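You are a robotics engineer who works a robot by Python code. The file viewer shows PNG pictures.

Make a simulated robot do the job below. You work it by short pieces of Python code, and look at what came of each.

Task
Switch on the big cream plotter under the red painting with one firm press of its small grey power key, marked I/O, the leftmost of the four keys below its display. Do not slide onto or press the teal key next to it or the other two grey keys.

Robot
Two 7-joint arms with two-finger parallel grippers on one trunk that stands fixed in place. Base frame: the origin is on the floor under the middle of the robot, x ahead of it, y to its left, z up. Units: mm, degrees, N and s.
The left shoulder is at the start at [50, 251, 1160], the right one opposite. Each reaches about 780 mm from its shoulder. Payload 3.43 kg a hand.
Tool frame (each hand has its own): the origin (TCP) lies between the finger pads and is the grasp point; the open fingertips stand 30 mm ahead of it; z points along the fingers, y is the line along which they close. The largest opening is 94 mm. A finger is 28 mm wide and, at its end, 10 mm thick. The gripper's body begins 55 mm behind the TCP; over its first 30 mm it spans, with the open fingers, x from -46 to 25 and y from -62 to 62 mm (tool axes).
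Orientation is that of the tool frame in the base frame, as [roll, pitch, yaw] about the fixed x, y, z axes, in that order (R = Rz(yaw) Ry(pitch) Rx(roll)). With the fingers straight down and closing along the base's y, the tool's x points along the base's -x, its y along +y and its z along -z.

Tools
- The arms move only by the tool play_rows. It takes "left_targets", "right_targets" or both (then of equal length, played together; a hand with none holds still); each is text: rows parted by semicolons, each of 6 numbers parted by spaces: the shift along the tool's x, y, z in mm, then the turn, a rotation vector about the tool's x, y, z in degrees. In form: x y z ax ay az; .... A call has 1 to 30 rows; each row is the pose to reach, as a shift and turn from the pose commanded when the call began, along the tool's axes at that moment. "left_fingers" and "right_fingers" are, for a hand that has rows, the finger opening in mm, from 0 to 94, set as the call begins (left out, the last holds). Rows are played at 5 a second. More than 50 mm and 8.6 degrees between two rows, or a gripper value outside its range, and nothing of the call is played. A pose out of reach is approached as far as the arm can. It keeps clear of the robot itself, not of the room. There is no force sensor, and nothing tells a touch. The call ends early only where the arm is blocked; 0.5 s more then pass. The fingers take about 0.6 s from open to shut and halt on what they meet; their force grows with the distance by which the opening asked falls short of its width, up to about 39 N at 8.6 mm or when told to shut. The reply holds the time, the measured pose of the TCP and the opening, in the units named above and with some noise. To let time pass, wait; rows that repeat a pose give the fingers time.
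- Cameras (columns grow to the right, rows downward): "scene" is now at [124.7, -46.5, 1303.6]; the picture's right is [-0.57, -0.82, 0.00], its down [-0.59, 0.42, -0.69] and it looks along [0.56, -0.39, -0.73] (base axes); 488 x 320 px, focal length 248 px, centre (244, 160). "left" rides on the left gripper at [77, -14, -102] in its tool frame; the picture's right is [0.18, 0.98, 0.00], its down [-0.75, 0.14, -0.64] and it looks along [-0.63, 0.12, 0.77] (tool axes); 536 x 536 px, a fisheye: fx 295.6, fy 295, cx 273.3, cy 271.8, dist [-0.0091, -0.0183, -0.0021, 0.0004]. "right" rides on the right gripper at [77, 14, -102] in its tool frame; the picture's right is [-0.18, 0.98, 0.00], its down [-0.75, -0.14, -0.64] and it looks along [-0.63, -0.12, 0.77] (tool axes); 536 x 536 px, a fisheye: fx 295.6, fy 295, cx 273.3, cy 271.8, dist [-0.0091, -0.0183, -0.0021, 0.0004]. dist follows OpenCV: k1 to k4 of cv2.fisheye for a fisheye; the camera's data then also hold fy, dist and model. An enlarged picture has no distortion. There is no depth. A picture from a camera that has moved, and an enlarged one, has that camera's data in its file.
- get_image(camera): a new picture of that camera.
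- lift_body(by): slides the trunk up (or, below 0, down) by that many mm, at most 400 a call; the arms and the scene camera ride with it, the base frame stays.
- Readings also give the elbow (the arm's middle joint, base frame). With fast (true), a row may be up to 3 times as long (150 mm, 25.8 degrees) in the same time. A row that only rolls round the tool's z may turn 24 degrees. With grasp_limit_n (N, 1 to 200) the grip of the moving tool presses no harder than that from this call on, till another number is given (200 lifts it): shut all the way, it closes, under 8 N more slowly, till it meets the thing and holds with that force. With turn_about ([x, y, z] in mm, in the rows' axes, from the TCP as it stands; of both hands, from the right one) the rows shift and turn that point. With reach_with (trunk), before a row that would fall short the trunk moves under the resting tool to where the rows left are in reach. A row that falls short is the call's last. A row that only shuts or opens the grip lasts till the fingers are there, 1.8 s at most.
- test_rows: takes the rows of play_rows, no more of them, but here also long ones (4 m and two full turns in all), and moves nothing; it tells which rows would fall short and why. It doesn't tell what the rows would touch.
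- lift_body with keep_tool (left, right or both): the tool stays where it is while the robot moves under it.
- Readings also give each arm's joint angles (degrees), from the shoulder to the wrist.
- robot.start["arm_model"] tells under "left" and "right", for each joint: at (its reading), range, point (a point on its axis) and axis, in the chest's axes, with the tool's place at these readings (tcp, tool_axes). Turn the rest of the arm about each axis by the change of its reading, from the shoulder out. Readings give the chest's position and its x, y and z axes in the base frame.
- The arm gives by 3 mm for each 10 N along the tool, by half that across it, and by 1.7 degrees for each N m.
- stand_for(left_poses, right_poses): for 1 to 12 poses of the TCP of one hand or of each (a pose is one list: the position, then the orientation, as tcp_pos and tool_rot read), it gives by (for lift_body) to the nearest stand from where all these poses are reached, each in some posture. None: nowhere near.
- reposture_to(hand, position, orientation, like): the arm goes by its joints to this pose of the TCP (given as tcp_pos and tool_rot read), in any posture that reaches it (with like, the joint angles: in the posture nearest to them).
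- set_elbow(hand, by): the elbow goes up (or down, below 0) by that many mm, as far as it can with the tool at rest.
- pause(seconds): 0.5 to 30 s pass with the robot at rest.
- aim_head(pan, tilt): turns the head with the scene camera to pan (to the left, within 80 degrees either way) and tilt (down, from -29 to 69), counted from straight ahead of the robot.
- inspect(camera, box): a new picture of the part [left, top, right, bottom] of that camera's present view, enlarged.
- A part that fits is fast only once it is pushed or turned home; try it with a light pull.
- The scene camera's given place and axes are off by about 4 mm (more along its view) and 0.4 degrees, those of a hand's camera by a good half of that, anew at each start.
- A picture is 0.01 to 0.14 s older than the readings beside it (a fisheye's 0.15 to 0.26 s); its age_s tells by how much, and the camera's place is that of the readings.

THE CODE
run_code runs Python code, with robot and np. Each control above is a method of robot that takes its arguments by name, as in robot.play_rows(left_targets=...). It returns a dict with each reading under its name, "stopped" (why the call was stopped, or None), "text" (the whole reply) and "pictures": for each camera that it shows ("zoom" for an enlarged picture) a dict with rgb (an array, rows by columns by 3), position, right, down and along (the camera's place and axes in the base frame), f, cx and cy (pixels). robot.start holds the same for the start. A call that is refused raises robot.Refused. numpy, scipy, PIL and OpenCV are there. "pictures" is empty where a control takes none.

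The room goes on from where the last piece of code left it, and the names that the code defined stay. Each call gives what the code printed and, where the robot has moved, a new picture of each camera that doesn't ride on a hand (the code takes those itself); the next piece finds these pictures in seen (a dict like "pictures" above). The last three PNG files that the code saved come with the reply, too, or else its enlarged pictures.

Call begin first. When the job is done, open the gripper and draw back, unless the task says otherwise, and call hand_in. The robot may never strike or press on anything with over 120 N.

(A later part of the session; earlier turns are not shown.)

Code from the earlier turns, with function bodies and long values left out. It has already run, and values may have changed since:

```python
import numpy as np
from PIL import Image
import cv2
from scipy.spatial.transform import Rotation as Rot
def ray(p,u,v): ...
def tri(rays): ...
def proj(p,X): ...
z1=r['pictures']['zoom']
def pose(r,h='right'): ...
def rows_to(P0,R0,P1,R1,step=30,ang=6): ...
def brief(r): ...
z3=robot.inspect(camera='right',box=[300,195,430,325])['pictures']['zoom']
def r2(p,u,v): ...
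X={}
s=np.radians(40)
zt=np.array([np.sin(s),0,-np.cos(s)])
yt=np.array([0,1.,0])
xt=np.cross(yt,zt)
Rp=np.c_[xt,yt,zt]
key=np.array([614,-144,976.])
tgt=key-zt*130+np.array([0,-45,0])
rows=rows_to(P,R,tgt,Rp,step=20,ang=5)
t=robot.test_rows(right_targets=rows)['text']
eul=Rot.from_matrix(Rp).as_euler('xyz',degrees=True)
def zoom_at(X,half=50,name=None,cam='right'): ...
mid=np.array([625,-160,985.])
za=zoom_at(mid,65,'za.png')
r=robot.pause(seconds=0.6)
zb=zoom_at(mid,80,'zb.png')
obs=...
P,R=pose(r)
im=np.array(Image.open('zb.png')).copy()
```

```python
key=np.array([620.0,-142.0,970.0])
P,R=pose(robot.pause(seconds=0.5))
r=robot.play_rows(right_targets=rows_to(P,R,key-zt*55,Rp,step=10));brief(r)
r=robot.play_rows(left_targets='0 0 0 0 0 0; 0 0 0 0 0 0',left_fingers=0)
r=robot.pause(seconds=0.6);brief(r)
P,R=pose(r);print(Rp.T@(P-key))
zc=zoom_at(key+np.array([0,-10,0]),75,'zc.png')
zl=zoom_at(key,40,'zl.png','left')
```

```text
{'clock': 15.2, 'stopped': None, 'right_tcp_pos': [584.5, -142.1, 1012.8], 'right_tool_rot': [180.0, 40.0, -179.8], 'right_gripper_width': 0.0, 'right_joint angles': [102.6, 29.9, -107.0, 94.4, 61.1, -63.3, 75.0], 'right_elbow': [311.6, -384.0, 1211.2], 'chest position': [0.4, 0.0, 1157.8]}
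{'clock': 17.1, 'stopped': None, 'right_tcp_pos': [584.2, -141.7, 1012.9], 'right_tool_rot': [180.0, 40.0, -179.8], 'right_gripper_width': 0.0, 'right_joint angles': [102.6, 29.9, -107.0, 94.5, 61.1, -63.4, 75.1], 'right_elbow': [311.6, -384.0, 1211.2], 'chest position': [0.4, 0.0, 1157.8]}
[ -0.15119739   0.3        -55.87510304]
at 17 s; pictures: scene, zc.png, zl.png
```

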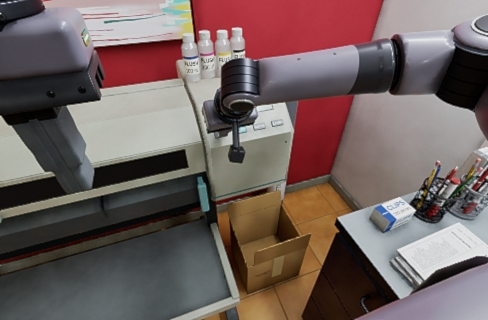

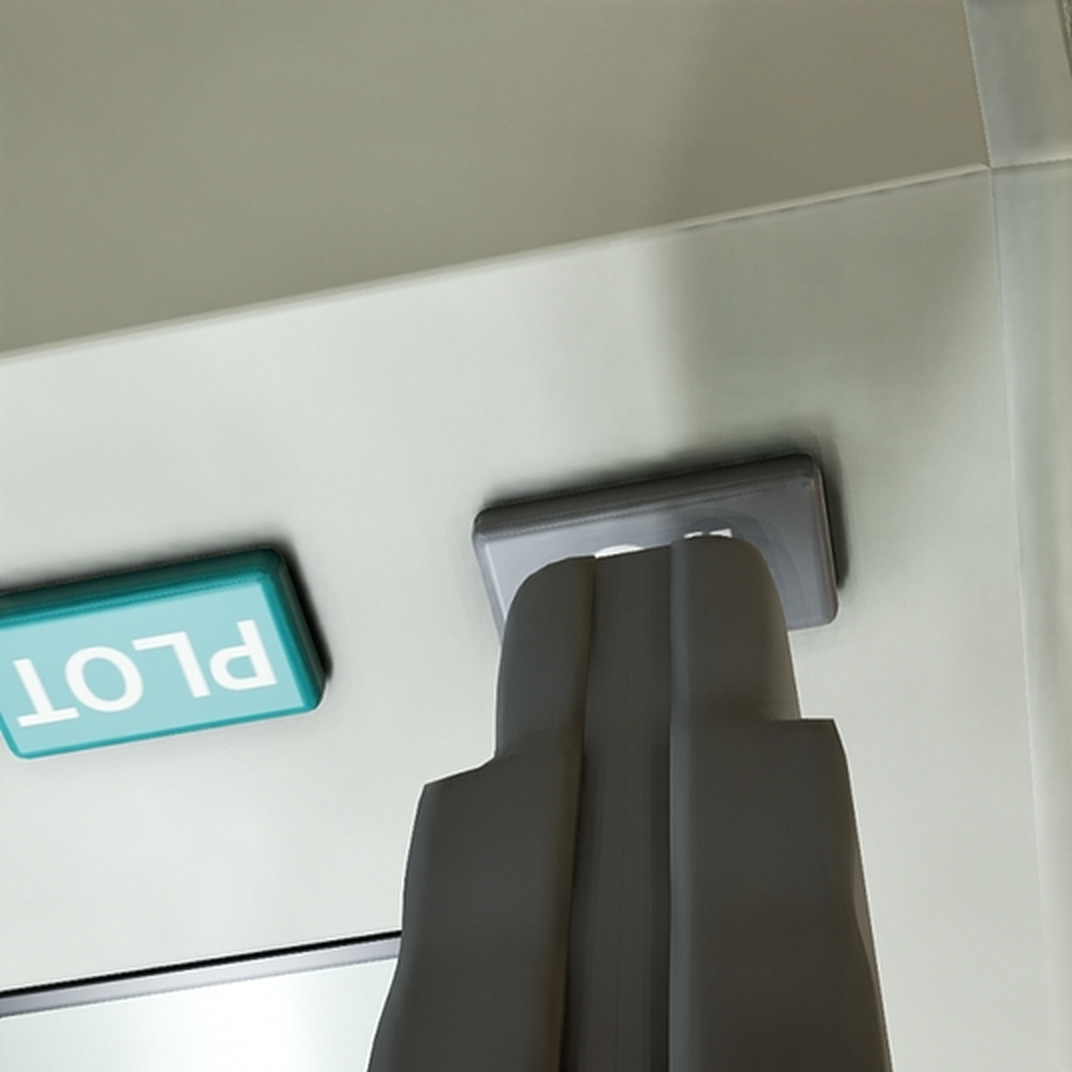

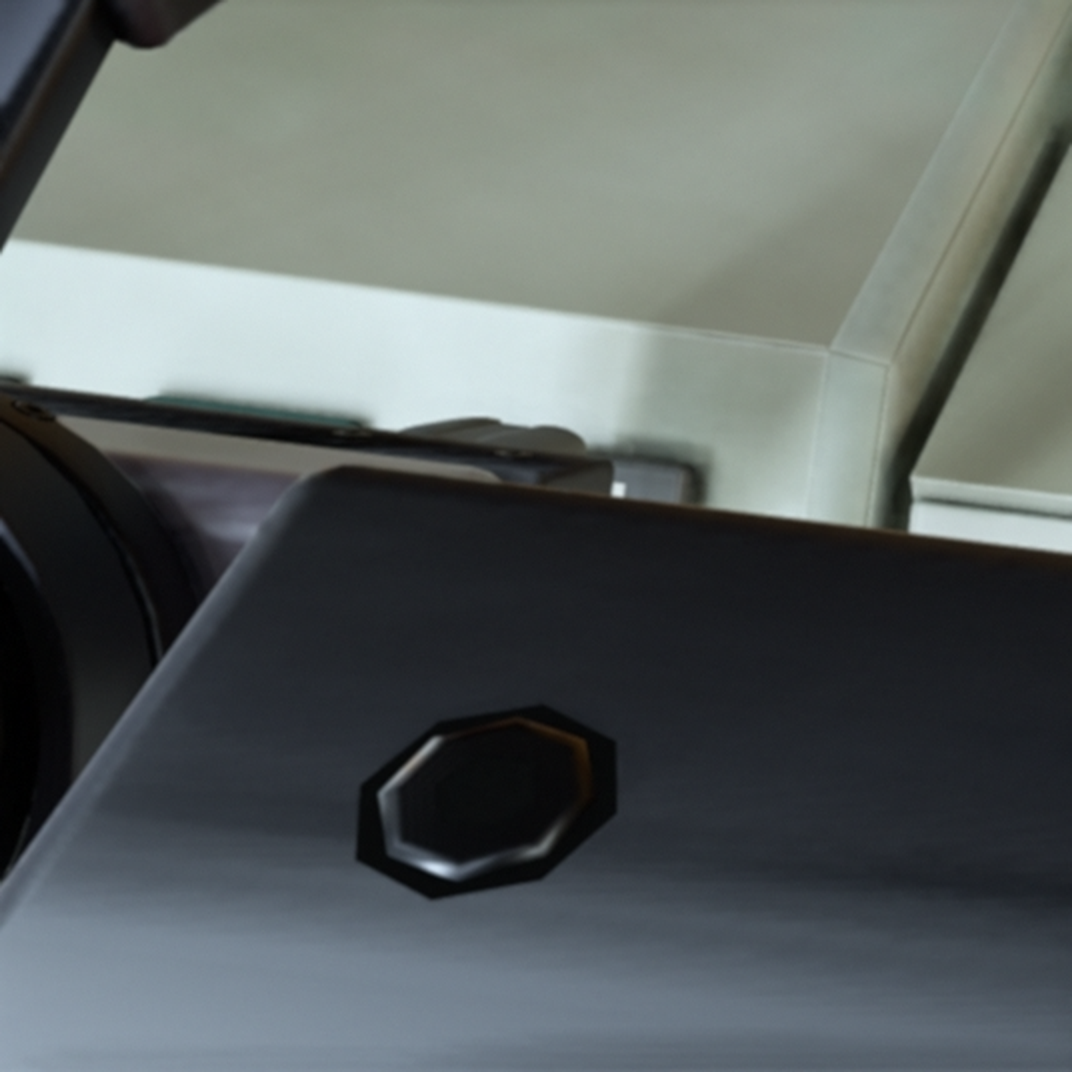

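```python
obs['PO'].append((zc,110,682));obs['pBL'].append((zc,989,167))
obs['Itop']=[(z3,683,398),(za,704,386),(zb,773,404),(zc,724,530)]
obs['Pbot']=[(z3,421,477),(za,331,526),(zb,446,525),(zc,276,686)]
for k in ['PO','pBL','Itop','Pbot']:
    X[k],e=tri([r2(*a) for a in obs[k]]);print(k,X[k].round(1),e,'panel frame',(Rp.T@(X[k]-key)).round(1),'tool',(R.T@(X[k]-P)).round(1))
    Y,e=tri([r2(*a) for a in obs[k][1:]]);print('   close only',e,(Rp.T@(Y-key)).round(1))
# single-view check: PLOT 'O' to panel corner etc.
im=np.array(Image.open('zc.png')).copy()
for zz,c in ((30,(255,0,0)),(55.9,(0,0,255))):
 for x in(-14,0,14):
  for y in (-10,0,10):
    u,v=proj(zc,P+R@np.array([x,y,zz]))*2; cv2.circle(im,(int(u),int(v)),5,c,-1)
Image.fromarray(im).save('zc2.png')
```

```text
PO [ 620.1 -194.1  969.9] [1.8, 0.2, 2.2, 1.5] panel frame [  0.  -52.1   0.2] tool [  0.3 -52.6  55.9]
   close only [0.5, 1.7, 1.7] [ -0.5 -51.8   0.5]
pBL [ 599.5 -108.7  948.5] [0.9, 0.5, 1.2, 1.3] panel frame [29.5 33.3  3.3] tool [29.6 32.9 59.2]
   close only [0.5, 0.9, 1.4] [29.1 33.7  4.1]
Itop [ 615.  -134.7  968.4] [0.6, 0.2, 1.2, 1.1] panel frame [ 4.9  7.3 -2. ] tool [ 5.   6.9 53.9]
   close only [0.3, 1.0, 1.2] [ 4.4  7.5 -1.1]
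Pbot [ 620.7 -178.8  973.1] [1.6, 0.5, 1.3, 1.0] panel frame [ -2.5 -36.8  -1.9] tool [ -2.2 -37.2  53.9]
   close only [0.3, 1.0, 1.0] [ -2.5 -36.3  -2.6]
at 17 s; pictures: zc2.png
```

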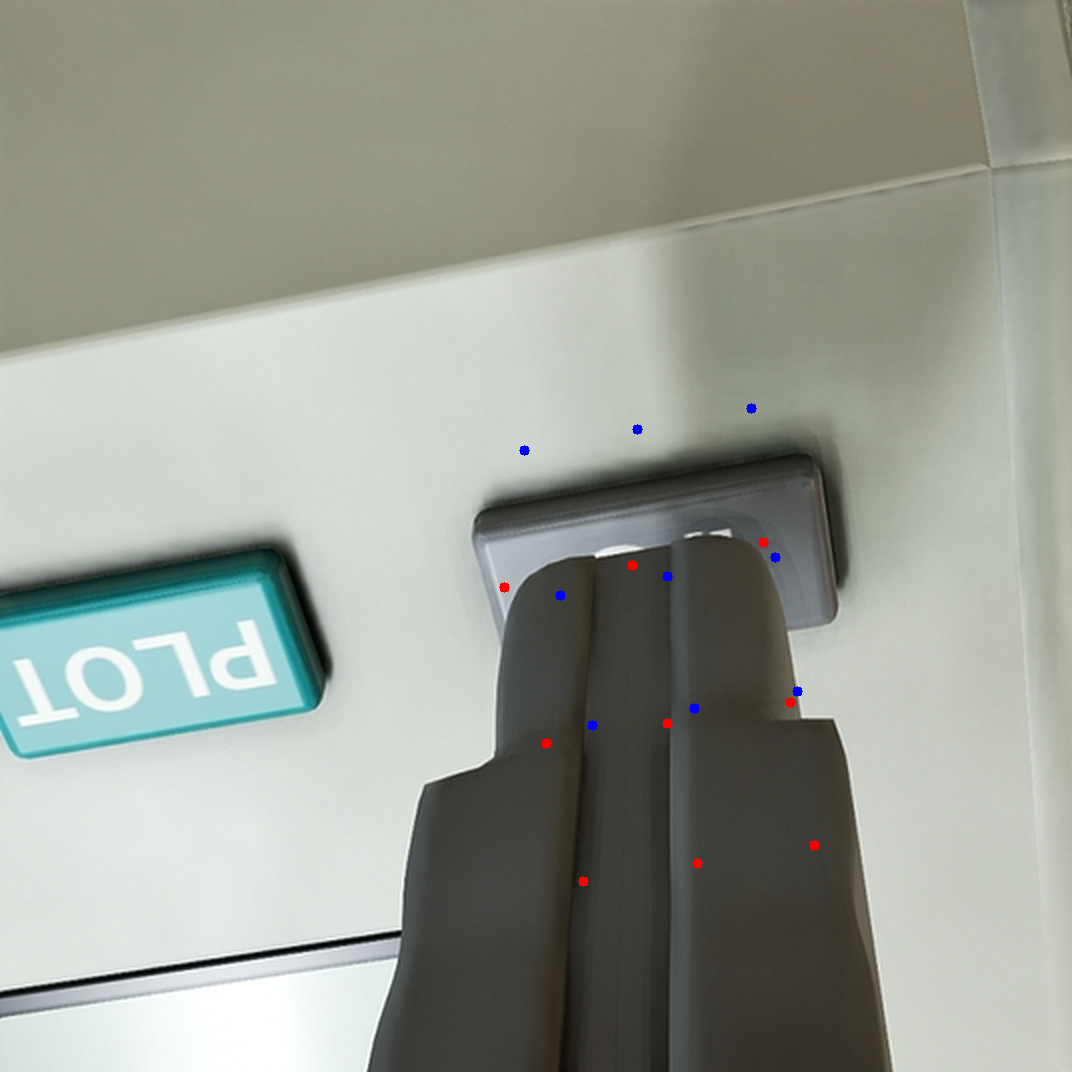

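```python
P0,R0_=pose(r)
r=robot.play_rows(right_targets='0 0 6 0 0 0; 0 0 12 0 0 0; 0 0 17 0 0 0; 0 0 17 0 0 0');brief(r)
r=robot.pause(seconds=0.5)
P,R=pose(r);print(Rp.T@(P-key),Rp.T@(P-P0))
zd=zoom_at(key+np.array([0,-10,0]),75,'zd.png')
pre=robot.get_image(camera='right')['pictures']['right'];Image.fromarray(pre['rgb']).resize((1072,1072),Image.LANCZOS).save('right.png')
```

```text
{'clock': 18.2, 'stopped': None, 'right_tcp_pos': [595.0, -142.2, 999.5], 'right_tool_rot': [180.0, 40.0, -179.8], 'right_gripper_width': 0.0, 'right_joint angles': [100.8, 28.8, -107.2, 91.6, 60.2, -61.7, 74.3], 'right_elbow': [317.5, -378.4, 1201.7], 'chest position': [0.4, 0.0, 1157.8]}
[  0.24082967  -0.2        -38.45051366] [ 0.39202706 -0.5        17.42458937]
at 19 s; pictures: scene, zd.png, right.png
```

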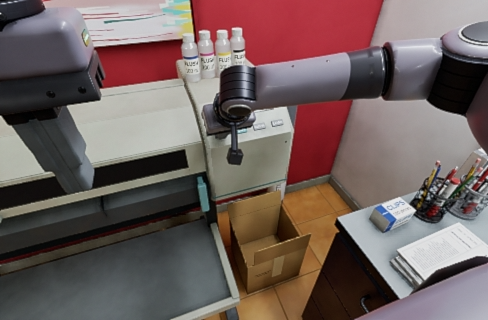

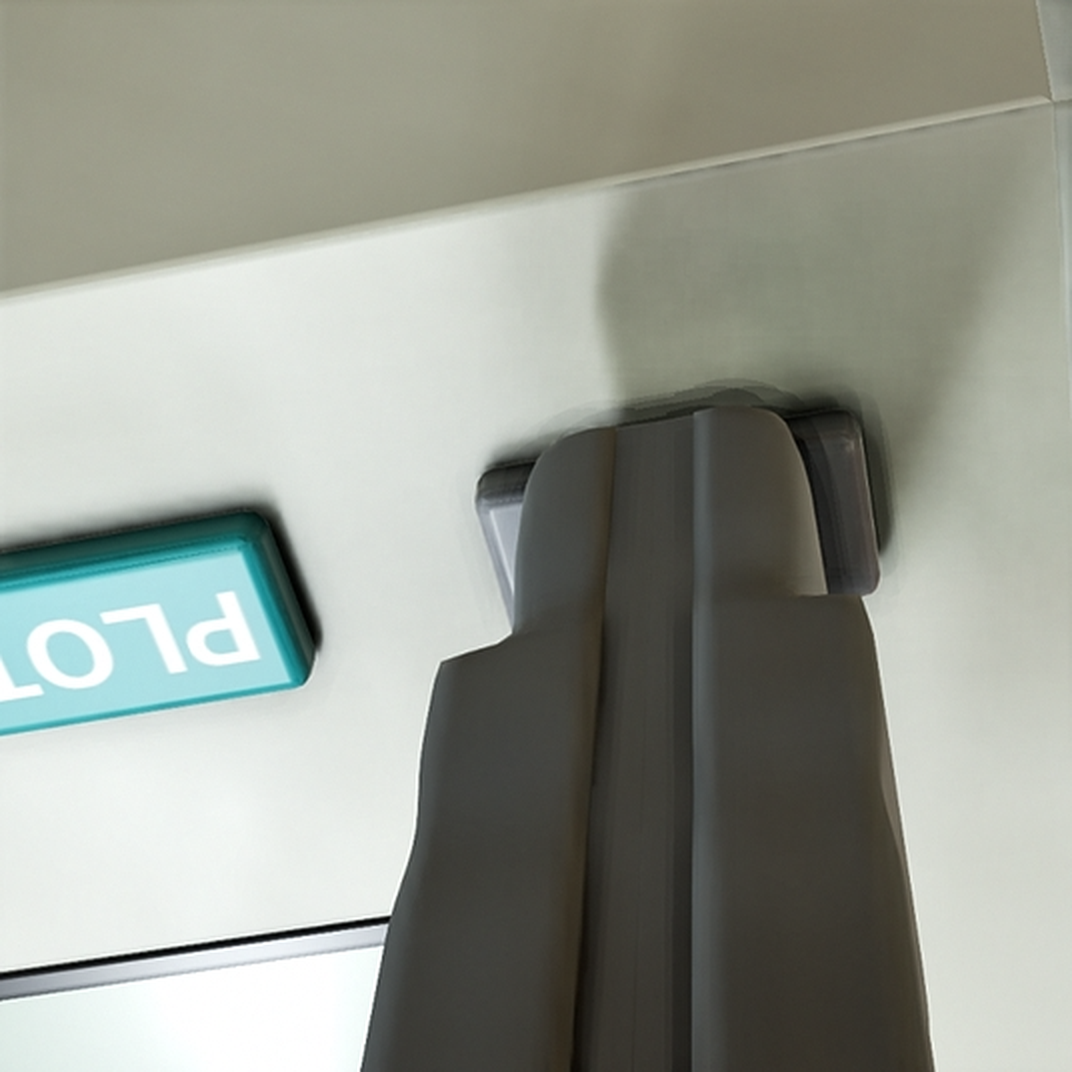

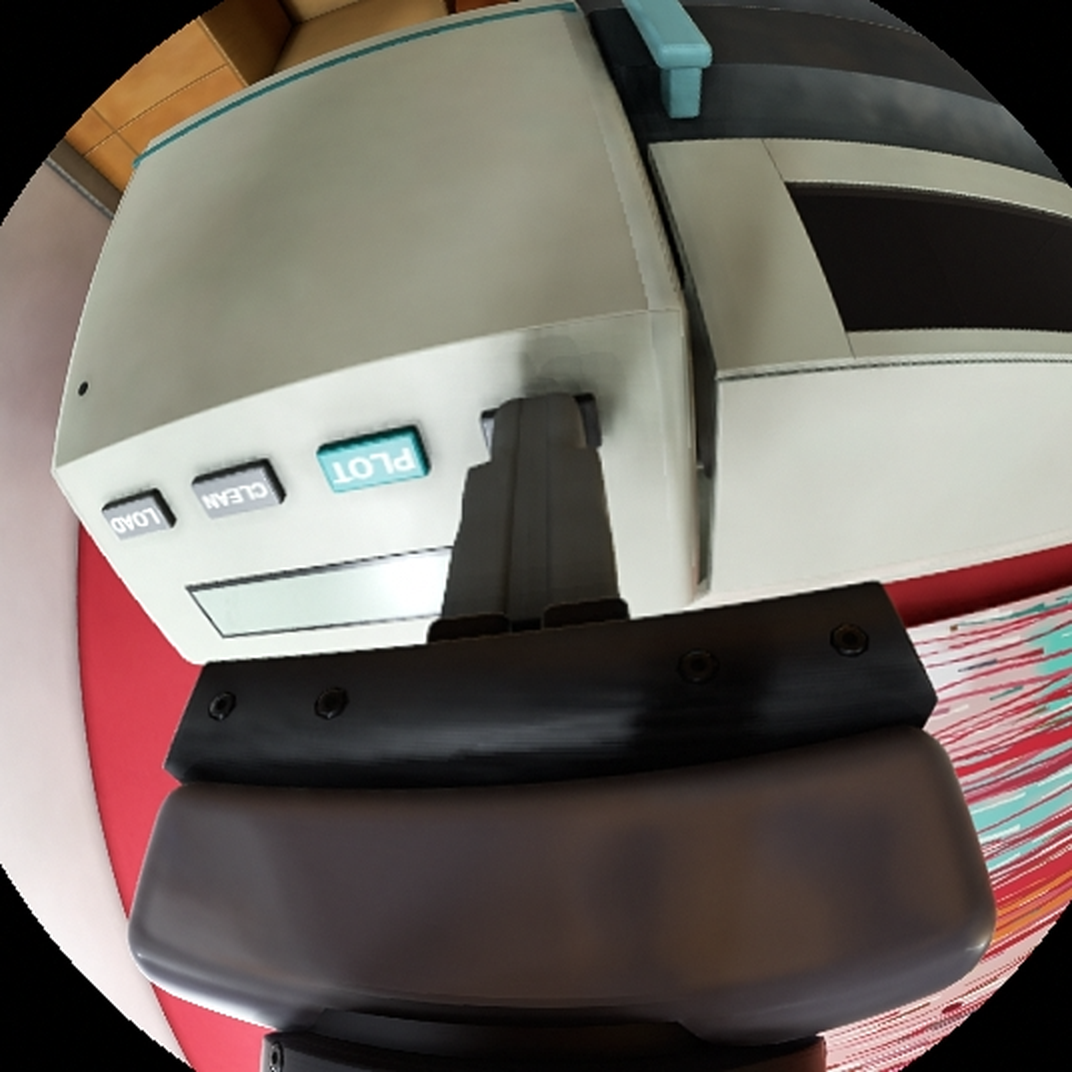

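```python
P1=P.copy()
r=robot.play_rows(right_targets='0 0 4 0 0 0; 0 0 8 0 0 0; 0 0 12 0 0 0; 0 0 15 0 0 0; 0 0 15 0 0 0');brief(r)
P,R=pose(r);print(Rp.T@(P-key),Rp.T@(P-P1))
pp=robot.get_image(camera='right')['pictures']['right'];Image.fromarray(pp['rgb']).resize((1072,1072),Image.LANCZOS).save('right.png')
```

```text
{'clock': 19.8, 'stopped': None, 'right_tcp_pos': [601.8, -141.1, 992.1], 'right_tool_rot': [-179.9, 39.7, -179.7], 'right_gripper_width': 0.0, 'right_joint angles': [99.4, 27.9, -107.3, 89.2, 59.8, -60.6, 73.4], 'right_elbow': [318.4, -369.4, 1196.3], 'chest position': [-1.3, -0.4, 1158.2]}
[ -0.26359731   0.9        -28.62831669] [-0.50442698  1.1         9.82219698]
at 20 s; pictures: scene, right.png
```

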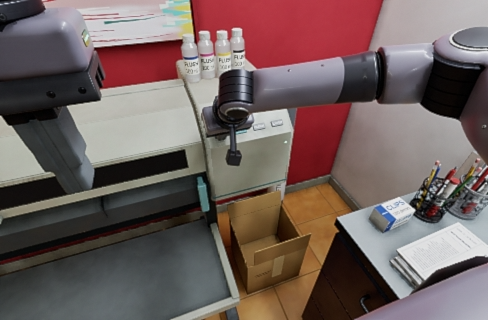

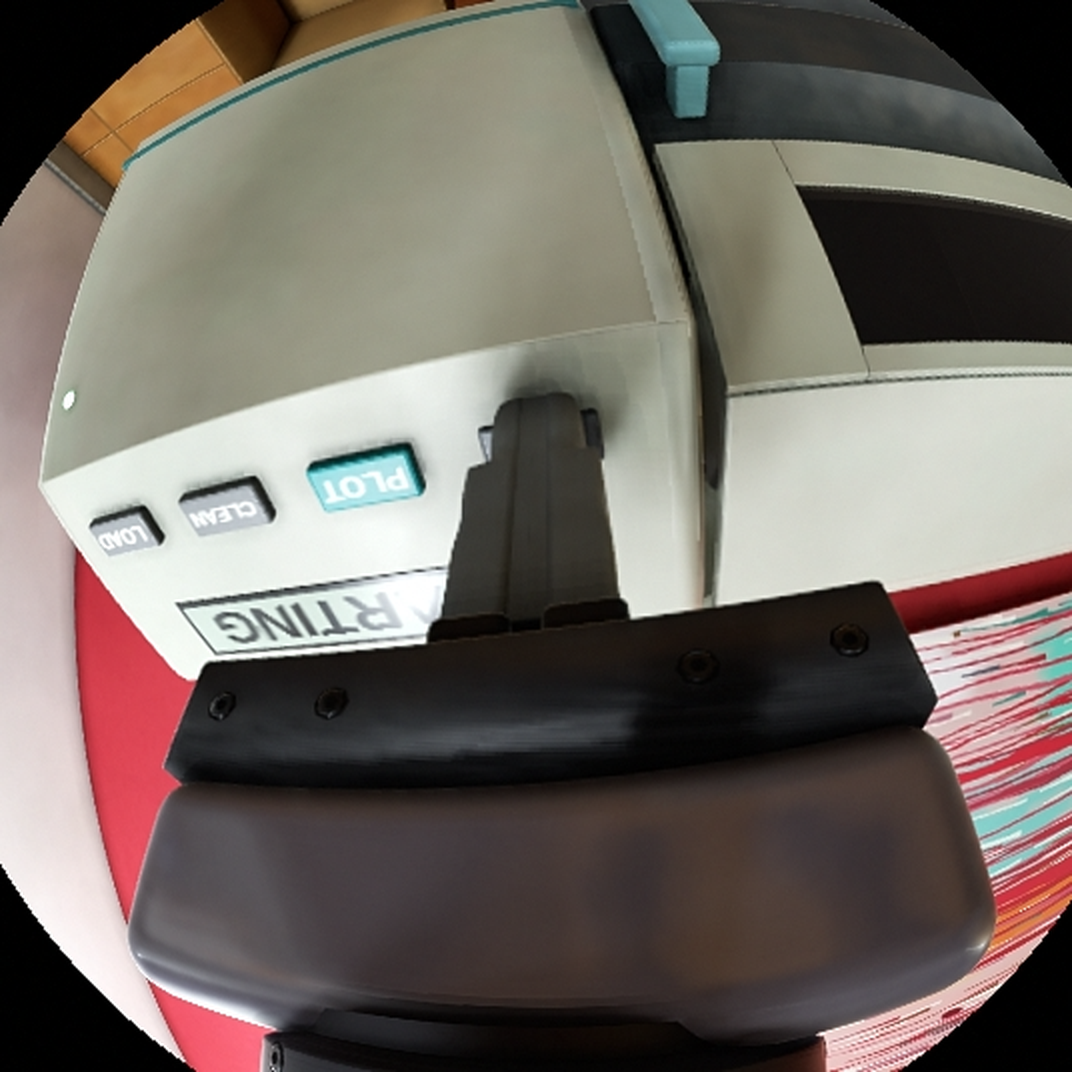

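```python
r=robot.play_rows(right_targets='0 0 -10 0 0 0; 0 0 -25 0 0 0; 0 0 -50 0 0 0; 0 0 -80 0 0 0; 0 0 -110 0 0 0; 0 0 -130 0 0 0');brief(r)
P,R=pose(r)
Rd=Rot.from_euler('xyz',[180,0,180],degrees=True).as_matrix()
rows=rows_to(P,R,[458,-357,1175],Rd,step=25,ang=5)
t=robot.test_rows(right_targets=rows)['text'];print(t)
if 'every row is in reach' in t:
    r=robot.play_rows(right_targets=rows);brief(r)
r=robot.play_rows(left_targets='0 0 0 0 0 0; 0 0 0 0 0 0',right_targets='0 0 0 0 0 0; 0 0 0 0 0 0',left_fingers=94,right_fingers=94)
r=robot.pause(seconds=8);print(r['text'])
f=robot.inspect(camera='scene',box=[160,20,340,160])['pictures']['zoom'];Image.fromarray(f['rgb']).resize((f['rgb'].shape[1]*2,f['rgb'].shape[0]*2),Image.LANCZOS).save('final.png')
```

```text
{'clock': 21.5, 'stopped': None, 'right_tcp_pos': [521.6, -141.9, 1088.3], 'right_tool_rot': [-180.0, 39.9, 179.8], 'right_gripper_width': 0.0, 'right_joint angles': [111.7, 35.3, -101.5, 108.5, 68.3, -74.7, 77.8], 'right_elbow': [289.4, -407.3, 1249.4], 'chest position': [-0.3, -0.4, 1157.4]}
every row is in reach
{'clock': 24.0, 'stopped': None, 'right_tcp_pos': [459.1, -355.6, 1175.6], 'right_tool_rot': [180.0, -0.1, -179.5], 'right_gripper_width': 0.0, 'right_joint angles': [122.5, 52.5, -98.7, 81.2, 107.3, -109.9, 29.8], 'right_elbow': [220.2, -472.8, 1259.5], 'chest position': [-0.4, -0.2, 1159.2]}
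clock: 33.1
left_tcp_pos: [336.1, 57.9, 1175.6]
left_tool_rot: [-179.9, 0.1, 180.0]
left_gripper_width: 94.0
left_joint angles: [131.6, 20.8, -96.6, 101.4, -50.4, 91.2, -101.2]
left_elbow: [265.6, 338.9, 1348.0]
right_tcp_pos: [460.9, -356.5, 1175.2]
right_tool_rot: [-180.0, 0.0, -180.0]
right_gripper_width: 93.4
right_joint angles: [122.4, 52.5, -98.7, 81.3, 107.3, -109.8, 30.3]
right_elbow: [220.2, -472.8, 1259.5]
trunk travel left (down, up): [-375.0, 57.0]
chest position: [-0.4, -0.3, 1159.2]
chest axes: [[1.0, 0.0, 0.0], [0.0, 1.0, 0.0], [0.0, 0.0, 1.0]]
head pan, tilt: [-19.9, 40.0]
at 33 s; pictures: scene, final.png
```

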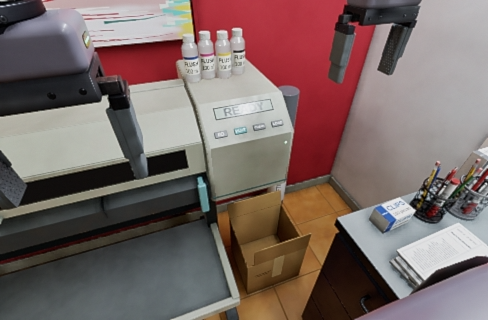

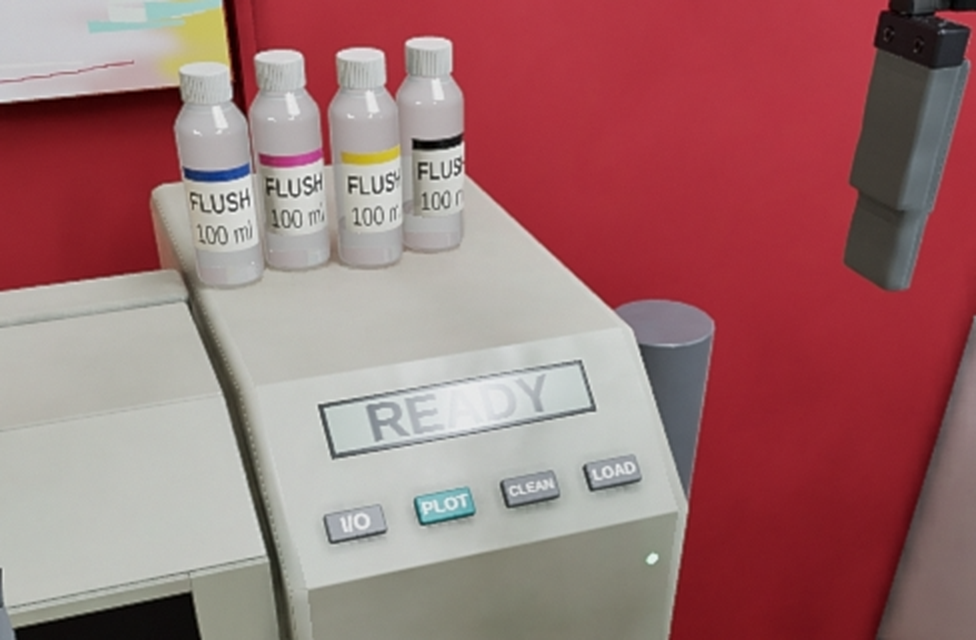

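Request:
hand_in()

```text
Handed in.
```

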